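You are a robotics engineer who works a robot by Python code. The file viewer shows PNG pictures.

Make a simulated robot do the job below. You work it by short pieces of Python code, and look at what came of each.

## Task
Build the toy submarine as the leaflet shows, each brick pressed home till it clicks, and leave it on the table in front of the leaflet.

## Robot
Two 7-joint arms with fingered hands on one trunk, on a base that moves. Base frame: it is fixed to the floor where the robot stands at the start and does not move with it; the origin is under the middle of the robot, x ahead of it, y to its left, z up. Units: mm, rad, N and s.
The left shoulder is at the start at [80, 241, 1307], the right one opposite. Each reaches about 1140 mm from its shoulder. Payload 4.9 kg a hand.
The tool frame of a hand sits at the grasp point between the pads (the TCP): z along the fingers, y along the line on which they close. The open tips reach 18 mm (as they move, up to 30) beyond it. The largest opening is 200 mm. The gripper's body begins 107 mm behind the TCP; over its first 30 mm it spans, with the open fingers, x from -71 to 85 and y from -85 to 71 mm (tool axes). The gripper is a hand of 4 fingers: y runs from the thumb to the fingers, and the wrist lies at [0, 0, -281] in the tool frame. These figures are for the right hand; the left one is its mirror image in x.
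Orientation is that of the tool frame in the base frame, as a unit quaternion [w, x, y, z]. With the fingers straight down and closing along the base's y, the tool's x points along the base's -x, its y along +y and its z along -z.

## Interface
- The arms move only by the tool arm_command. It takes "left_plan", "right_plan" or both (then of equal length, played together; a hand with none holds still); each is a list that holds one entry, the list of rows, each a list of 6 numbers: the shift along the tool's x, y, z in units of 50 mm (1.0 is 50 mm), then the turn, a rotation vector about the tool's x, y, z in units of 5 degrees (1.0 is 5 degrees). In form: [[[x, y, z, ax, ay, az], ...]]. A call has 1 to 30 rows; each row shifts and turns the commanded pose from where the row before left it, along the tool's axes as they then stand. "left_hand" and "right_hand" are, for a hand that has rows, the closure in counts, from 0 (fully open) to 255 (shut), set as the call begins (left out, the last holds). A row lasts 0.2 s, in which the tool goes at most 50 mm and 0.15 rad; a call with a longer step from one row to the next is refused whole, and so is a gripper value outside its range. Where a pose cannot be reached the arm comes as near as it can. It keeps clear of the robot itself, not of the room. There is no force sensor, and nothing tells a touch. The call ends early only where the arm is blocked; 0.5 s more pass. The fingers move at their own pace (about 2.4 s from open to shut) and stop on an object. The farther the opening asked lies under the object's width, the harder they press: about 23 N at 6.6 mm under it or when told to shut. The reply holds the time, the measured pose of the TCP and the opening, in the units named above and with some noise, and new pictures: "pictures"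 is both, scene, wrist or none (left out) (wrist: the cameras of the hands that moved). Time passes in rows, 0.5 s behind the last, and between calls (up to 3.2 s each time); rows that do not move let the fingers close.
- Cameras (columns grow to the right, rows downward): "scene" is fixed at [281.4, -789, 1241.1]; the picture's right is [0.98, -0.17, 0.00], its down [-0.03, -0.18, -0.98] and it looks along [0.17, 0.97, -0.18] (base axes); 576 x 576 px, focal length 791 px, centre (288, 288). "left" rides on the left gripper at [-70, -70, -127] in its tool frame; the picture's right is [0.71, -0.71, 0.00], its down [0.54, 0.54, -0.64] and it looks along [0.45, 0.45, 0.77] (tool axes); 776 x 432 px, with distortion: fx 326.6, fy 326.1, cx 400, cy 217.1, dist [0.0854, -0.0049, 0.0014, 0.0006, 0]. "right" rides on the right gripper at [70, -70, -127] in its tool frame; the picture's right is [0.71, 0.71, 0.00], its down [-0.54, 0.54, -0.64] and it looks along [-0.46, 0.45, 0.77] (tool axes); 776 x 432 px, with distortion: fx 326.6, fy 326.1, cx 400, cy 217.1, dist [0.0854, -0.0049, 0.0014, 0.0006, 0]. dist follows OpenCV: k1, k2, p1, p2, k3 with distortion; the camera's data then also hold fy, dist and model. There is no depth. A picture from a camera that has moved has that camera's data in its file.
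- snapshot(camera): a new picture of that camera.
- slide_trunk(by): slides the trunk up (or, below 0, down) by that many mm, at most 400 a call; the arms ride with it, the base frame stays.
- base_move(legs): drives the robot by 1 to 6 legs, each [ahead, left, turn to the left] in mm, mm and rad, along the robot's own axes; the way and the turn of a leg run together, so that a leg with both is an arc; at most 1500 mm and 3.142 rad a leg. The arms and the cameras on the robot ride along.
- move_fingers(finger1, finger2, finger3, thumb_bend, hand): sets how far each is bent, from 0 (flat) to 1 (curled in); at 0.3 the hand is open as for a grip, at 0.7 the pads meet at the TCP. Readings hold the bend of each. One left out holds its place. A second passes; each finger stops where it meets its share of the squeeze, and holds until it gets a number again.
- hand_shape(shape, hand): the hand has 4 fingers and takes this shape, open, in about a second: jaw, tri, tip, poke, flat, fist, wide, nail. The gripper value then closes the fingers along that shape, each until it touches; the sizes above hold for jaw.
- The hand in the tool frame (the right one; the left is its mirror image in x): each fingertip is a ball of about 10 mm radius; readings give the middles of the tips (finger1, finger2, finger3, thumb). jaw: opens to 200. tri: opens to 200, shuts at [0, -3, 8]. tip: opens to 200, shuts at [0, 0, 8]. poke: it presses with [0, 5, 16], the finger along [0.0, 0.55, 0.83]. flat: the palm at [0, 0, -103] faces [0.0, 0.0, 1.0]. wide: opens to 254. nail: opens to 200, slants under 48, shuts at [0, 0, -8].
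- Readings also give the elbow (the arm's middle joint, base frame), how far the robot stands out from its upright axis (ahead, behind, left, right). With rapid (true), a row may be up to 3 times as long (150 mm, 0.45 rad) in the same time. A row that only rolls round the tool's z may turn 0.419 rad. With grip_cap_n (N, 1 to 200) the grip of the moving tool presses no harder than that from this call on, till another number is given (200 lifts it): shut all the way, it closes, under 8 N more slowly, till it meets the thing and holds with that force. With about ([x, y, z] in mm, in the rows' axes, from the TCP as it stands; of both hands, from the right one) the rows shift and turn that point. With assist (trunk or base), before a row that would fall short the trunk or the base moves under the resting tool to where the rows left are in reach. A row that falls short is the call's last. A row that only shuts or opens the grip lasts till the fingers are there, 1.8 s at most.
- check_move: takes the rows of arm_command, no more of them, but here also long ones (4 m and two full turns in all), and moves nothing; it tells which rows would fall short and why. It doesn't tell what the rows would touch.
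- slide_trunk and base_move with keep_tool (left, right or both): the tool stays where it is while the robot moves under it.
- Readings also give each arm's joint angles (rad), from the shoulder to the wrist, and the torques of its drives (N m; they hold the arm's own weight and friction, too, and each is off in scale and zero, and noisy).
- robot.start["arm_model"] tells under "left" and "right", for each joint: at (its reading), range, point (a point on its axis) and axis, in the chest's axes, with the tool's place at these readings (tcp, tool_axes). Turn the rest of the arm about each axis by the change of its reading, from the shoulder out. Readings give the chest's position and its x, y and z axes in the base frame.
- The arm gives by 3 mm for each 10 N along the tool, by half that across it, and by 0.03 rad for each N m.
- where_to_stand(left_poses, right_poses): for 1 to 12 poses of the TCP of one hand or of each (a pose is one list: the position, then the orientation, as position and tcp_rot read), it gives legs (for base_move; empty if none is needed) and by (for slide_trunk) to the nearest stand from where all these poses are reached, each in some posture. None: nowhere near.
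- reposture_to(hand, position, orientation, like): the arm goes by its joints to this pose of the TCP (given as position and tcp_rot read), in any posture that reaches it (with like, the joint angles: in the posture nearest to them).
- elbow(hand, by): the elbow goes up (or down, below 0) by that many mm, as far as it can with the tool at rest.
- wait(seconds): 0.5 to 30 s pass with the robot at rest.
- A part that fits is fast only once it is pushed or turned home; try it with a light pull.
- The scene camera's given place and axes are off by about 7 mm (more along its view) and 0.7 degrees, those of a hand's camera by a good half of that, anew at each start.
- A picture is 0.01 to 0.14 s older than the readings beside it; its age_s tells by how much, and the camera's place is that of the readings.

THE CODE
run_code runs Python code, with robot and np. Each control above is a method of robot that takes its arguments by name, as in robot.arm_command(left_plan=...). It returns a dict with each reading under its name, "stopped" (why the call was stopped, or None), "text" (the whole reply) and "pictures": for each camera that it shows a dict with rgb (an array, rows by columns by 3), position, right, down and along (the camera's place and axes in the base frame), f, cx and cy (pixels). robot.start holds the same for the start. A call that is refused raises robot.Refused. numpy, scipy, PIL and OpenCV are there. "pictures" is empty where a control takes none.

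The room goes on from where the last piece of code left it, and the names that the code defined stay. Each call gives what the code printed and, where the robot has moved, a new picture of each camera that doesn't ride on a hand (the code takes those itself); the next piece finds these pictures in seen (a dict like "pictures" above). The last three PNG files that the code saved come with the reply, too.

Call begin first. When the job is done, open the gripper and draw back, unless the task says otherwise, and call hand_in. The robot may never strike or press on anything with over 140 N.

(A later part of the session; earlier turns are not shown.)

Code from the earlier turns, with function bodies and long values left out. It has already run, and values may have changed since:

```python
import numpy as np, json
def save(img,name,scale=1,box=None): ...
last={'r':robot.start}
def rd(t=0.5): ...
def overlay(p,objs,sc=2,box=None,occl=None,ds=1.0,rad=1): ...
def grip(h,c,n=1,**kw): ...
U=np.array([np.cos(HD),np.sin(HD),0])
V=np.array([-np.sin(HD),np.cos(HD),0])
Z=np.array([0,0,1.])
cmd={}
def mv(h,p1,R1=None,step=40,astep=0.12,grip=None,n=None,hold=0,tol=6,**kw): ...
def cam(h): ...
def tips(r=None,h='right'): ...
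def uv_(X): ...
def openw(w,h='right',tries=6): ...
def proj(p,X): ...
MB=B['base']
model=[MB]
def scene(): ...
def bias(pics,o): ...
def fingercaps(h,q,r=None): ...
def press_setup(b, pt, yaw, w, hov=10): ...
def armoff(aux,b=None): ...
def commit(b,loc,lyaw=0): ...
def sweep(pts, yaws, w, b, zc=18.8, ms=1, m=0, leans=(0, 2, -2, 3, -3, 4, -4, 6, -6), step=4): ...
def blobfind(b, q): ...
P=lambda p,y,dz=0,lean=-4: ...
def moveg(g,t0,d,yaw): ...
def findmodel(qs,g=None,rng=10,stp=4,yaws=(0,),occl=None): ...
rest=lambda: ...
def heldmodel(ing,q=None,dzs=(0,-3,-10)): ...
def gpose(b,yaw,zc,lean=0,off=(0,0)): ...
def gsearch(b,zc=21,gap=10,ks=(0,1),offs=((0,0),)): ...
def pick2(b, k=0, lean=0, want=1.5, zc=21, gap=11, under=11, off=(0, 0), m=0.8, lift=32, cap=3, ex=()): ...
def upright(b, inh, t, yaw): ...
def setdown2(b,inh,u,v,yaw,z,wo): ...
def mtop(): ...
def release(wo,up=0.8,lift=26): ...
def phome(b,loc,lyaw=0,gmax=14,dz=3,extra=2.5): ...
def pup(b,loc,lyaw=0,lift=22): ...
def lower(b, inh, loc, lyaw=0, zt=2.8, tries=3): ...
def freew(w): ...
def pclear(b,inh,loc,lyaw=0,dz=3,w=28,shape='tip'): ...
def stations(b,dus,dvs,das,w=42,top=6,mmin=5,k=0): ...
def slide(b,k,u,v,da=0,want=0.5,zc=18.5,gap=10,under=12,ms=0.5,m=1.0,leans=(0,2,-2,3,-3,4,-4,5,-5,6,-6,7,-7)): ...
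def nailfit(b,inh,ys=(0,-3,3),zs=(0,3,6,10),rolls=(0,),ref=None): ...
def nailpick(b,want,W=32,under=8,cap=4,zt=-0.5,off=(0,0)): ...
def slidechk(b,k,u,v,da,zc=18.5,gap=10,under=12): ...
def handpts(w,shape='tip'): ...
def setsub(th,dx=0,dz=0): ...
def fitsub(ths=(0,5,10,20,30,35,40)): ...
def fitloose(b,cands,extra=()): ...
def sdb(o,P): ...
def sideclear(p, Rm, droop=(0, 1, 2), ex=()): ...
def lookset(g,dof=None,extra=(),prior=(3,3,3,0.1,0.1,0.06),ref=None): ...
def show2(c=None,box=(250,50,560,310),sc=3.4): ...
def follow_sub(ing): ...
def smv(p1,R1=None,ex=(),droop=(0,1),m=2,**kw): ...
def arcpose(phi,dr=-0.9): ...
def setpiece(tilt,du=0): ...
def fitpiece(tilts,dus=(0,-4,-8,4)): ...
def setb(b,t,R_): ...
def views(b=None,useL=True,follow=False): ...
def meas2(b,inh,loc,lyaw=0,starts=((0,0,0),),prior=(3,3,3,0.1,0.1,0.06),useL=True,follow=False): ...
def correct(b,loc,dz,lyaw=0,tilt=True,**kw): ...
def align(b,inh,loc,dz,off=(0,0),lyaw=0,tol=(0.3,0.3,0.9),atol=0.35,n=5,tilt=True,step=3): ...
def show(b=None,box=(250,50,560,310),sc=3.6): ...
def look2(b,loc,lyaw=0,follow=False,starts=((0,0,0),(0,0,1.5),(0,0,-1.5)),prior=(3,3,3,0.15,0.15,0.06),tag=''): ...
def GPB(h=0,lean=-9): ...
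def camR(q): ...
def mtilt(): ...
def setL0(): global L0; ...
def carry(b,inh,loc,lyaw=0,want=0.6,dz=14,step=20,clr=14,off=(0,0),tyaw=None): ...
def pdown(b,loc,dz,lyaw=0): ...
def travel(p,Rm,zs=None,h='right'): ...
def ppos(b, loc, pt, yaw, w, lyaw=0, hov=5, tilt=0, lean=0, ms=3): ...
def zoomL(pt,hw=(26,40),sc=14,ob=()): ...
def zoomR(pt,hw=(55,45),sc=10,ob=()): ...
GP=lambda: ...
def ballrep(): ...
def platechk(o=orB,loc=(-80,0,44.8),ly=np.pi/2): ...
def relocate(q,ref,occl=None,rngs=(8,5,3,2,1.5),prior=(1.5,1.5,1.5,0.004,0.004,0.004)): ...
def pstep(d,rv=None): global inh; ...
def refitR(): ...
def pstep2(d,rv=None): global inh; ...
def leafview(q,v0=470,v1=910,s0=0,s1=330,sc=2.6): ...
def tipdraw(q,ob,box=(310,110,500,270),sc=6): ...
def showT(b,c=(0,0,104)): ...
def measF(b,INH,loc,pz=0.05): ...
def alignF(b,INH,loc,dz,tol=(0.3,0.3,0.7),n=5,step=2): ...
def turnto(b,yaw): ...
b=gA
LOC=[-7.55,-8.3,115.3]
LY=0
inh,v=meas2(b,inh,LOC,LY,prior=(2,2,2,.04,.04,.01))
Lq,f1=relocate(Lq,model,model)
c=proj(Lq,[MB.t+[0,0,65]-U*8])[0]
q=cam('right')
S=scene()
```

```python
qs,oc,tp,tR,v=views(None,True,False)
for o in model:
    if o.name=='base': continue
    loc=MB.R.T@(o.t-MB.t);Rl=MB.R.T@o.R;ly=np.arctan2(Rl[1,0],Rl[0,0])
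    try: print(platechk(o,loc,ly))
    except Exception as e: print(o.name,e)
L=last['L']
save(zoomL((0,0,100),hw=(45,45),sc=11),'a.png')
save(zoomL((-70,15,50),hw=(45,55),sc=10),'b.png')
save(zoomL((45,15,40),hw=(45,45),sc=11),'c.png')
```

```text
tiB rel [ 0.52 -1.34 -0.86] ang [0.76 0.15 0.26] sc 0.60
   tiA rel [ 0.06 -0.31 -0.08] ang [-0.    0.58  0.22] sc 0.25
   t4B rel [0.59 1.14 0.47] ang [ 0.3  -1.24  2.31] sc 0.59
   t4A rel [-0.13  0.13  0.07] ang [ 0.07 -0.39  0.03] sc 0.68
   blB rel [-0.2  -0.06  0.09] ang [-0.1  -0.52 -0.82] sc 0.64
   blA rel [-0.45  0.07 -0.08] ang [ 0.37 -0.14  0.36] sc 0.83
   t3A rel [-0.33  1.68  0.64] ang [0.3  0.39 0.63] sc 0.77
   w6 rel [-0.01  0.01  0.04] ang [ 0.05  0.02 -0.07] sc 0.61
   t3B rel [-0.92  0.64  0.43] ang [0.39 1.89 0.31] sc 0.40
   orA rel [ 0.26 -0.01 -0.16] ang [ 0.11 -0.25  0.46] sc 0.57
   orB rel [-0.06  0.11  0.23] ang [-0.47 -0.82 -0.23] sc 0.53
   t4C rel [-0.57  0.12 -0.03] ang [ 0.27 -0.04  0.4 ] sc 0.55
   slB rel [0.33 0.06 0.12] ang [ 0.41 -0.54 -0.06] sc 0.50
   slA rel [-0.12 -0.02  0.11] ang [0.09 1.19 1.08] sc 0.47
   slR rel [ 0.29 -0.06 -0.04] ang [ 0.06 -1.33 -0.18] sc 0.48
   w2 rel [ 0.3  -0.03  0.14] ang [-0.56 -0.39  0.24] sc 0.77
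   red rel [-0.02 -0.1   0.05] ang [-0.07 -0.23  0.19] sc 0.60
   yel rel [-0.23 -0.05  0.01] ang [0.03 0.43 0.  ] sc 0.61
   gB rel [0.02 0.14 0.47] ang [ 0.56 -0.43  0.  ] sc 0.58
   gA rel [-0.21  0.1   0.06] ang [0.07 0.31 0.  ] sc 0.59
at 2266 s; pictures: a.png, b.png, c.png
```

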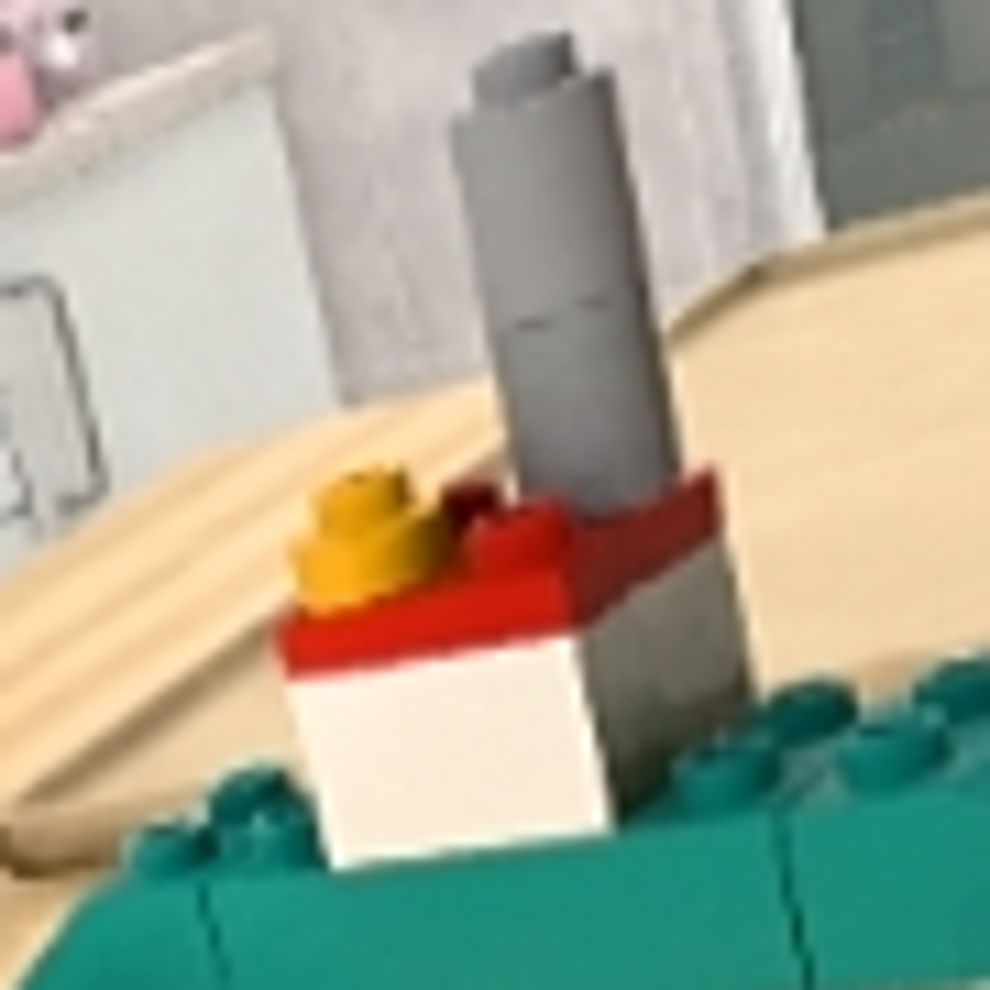

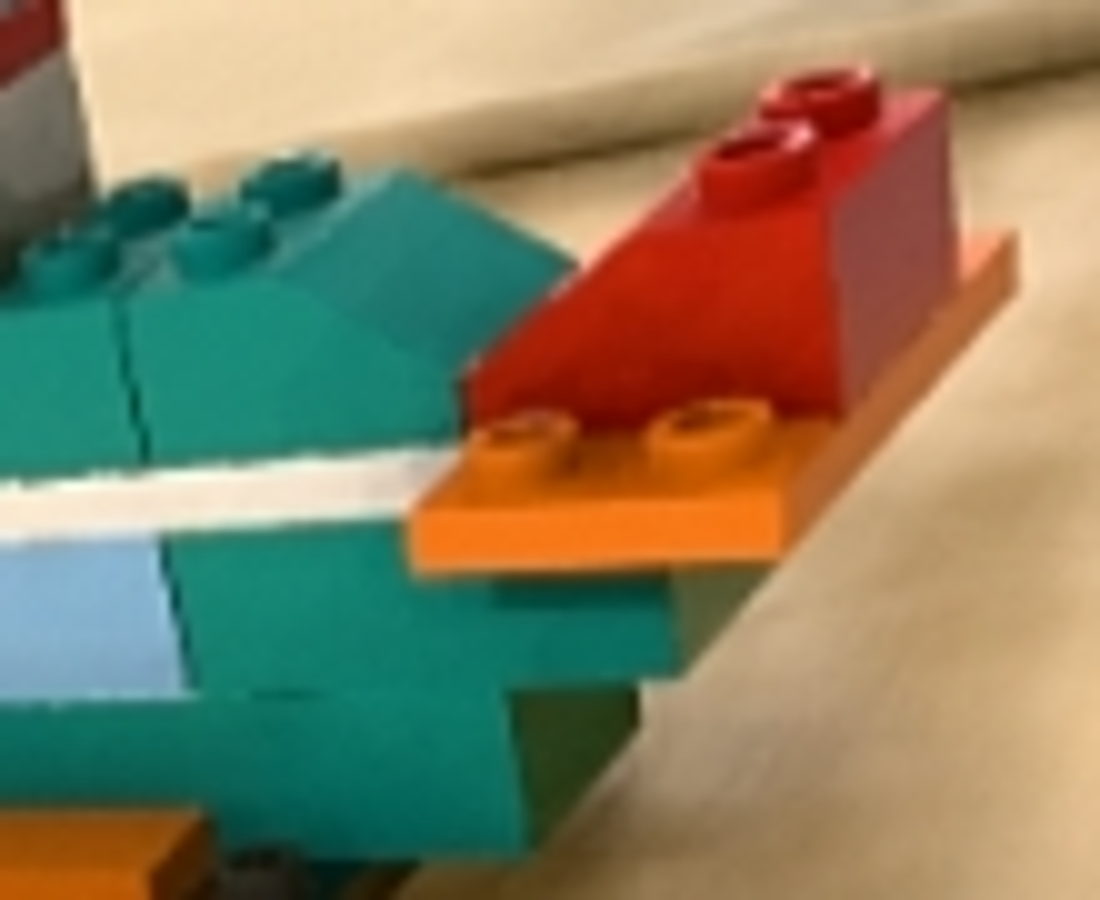

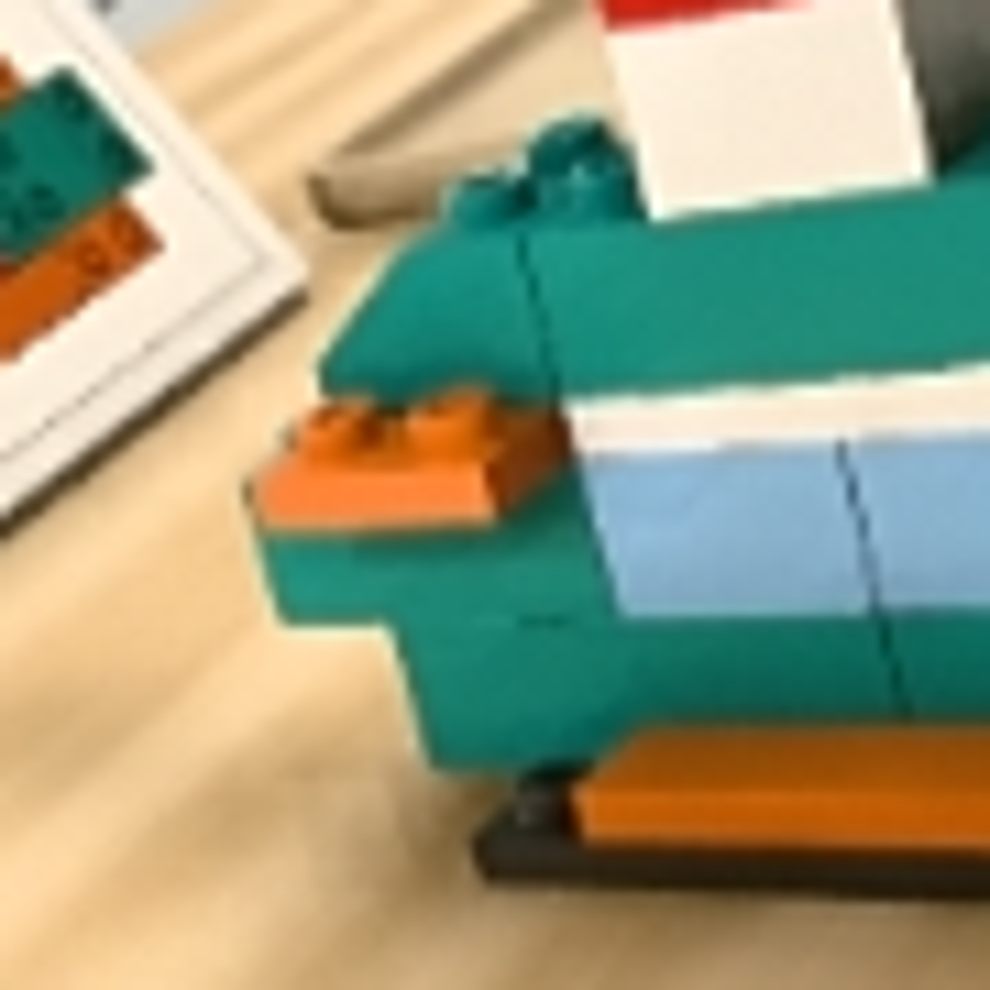

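```python
print(rd()['text'][:1500])
pL,RL=cmd['left'];print(uv_(pL),RL.round(2),uv_(cmd['right'][0]))
mv('left',pL+V*50+Z*60,step=20)
mv('left',cmd['left'][0]+V*30+Z*110-U*90,step=25)
smv(cmd['right'][0]+[0,0,50],step=20,droop=(0,1,2))
print(uv_(cmd['left'][0]),uv_(cmd['right'][0]))
```

```text
time_s: 2266.9
left_position: [392.2, 1047.0, 963.2]
left_tcp_rot: [0.479, 0.763, 0.41, -0.143]
left_width: 0.0
left_shape: fist
left_bend: [0.97, 1.0, 1.0, 1.0]
left_fingertips: [[22.0, 6.6, -49.7], [0.0, -24.3, -104.6], [-33.2, 2.8, -139.2], [0.8, 4.8, -50.6]]
left_joint angles: [1.491, 1.29, -1.728, 1.546, 2.349, -1.415, -0.862]
left_joint torques: [-0.73, 28.5, 15.67, 5.17, 1.85, -0.56, 0.19]
left_elbow: [-40.8, 1204.1, 1170.9]
right_position: [486.5, 816.4, 1097.0]
right_tcp_rot: [0.002, 0.076, 0.997, -0.008]
right_width: 29.8
right_shape: tip
right_bend: [0.0, 0.64, 0.0, 0.64]
right_fingertips: [[145.3, 0.1, -13.1], [0.1, 23.2, 8.4], [-146.2, 0.3, -13.5], [-0.3, -24.0, 8.0]]
right_joint angles: [0.054, 1.581, -1.435, 1.522, 1.587, -1.721, 0.255]
right_joint torques: [0.19, 34.93, 13.99, -1.68, 0.01, -0.4, -0.26]
right_elbow: [511.1, 408.7, 1311.4]
trunk travel left (down, up): [-322.0, 518.0]
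robot x, y, heading: [-58.3, 523.6, 0.199]
stands out: [744.0, 304.0, 759.0, 319.0]
chest position: [-76.0, 521.5, 1302.9]
chest axes: [[0.9792, 0.2021, 0.0153], [-0.2021, 0.9794, -0.003], [-0.0156, -0.0002, 0.9999]]
[ 95. 925.] [[ 0.62  0.76  0.17]
 [ 0.49 -0.21 -0.85]
 [-0.61  0.61 -0.5 ]] [141.14 679.55]
[   5. 1005.] [141.14 679.55]
at 2271 s; pictures: scene
```

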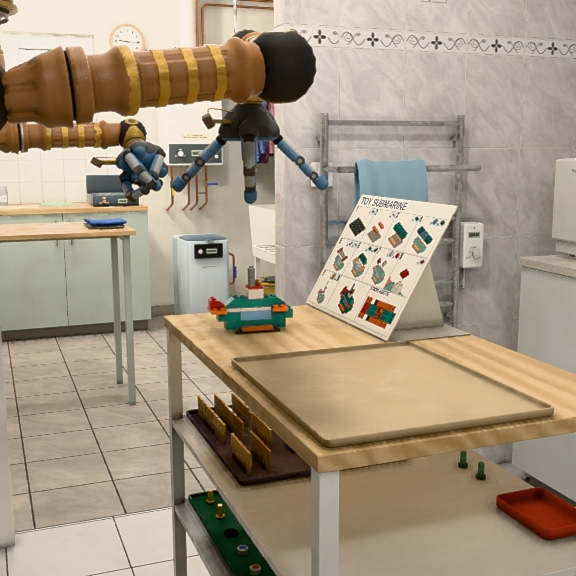

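```python
smv(cmd['right'][0]-U*140-V*170,step=25,droop=(0,1,2))
last['r']=robot.hand_shape(shape='jaw',hand='right')
last['r']=robot.hand_shape(shape='jaw',hand='left')
grip('right',0,4,grip_cap_n=200);grip('left',0,4,grip_cap_n=200)
r=robot.wait(seconds=4)
print({k:r[k] for k in ['left_width','right_width','left_position','right_position','left_shape','right_shape']})
S=scene();save(overlay(S,[],sc=4,box=(195,180,475,350)),'a.png')
save(overlay(S,[],sc=10,box=(200,255,305,345)),'b.png')
save(overlay(S,model,sc=10,box=(200,255,305,345)),'c.png')
```

```text
{'left_width': 199.0, 'right_width': 199.5, 'left_position': [288.6, 1106.5, 1134.0], 'right_position': [382.8, 623.6, 1148.6], 'left_shape': 'jaw', 'right_shape': 'jaw'}
at 2282 s; pictures: scene, a.png, b.png, c.png
```

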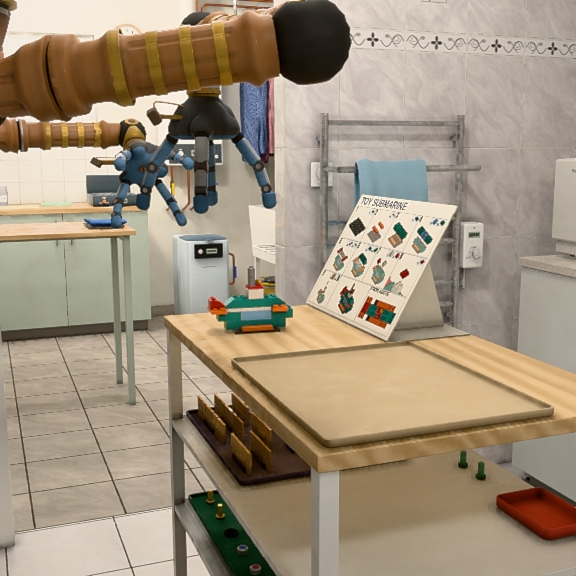

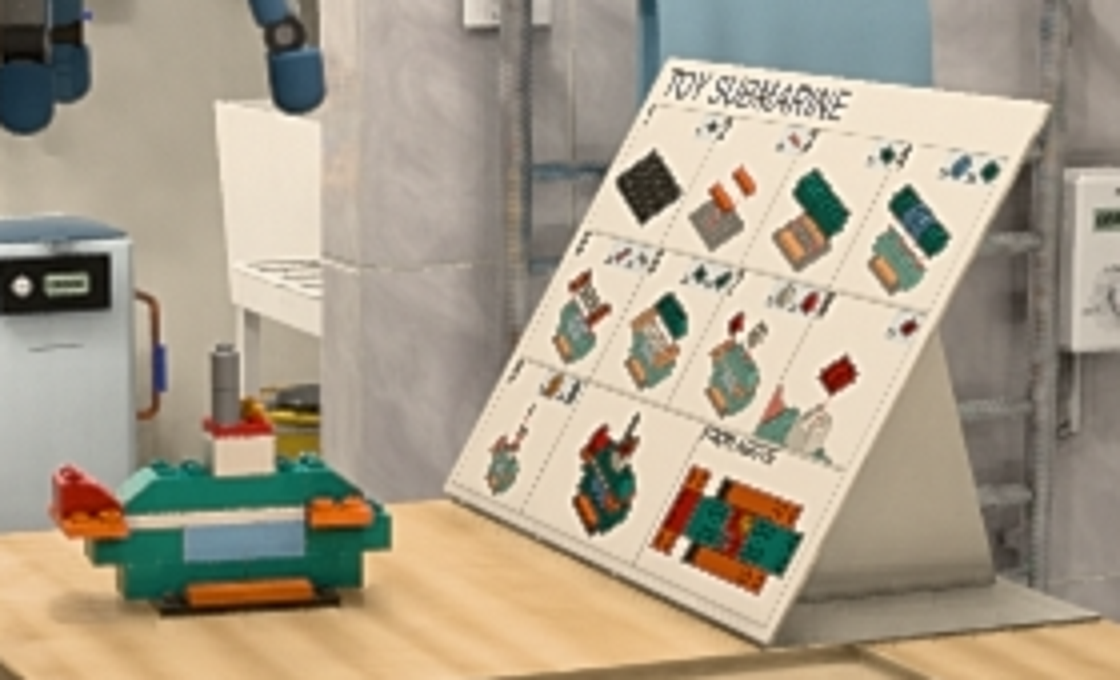

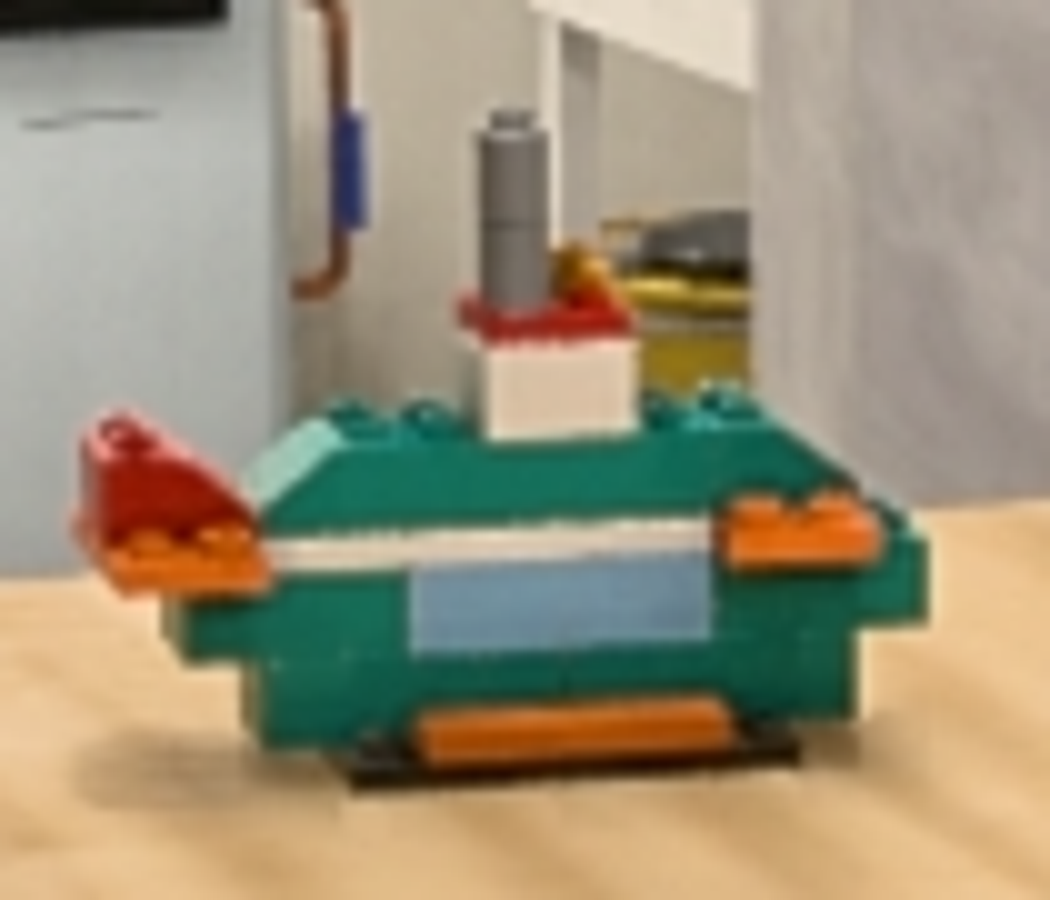

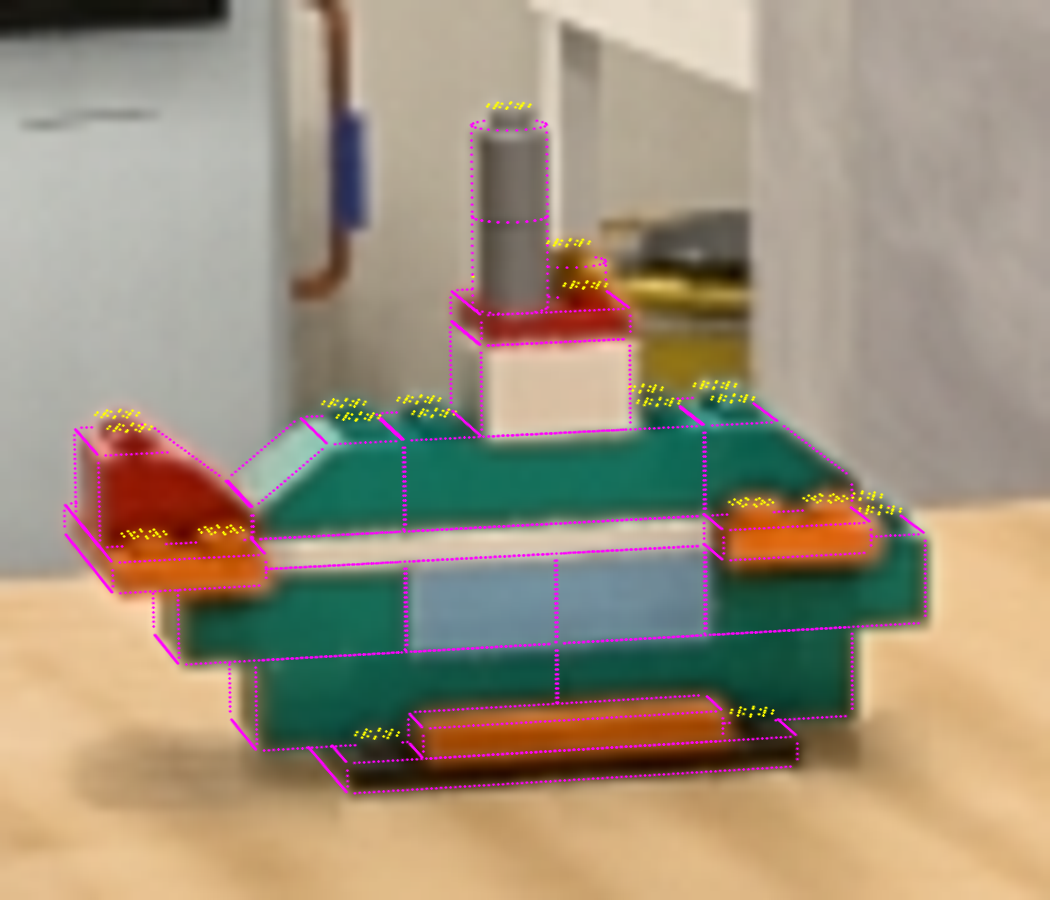

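Request:
hand_in()

```text
Handed in.
```

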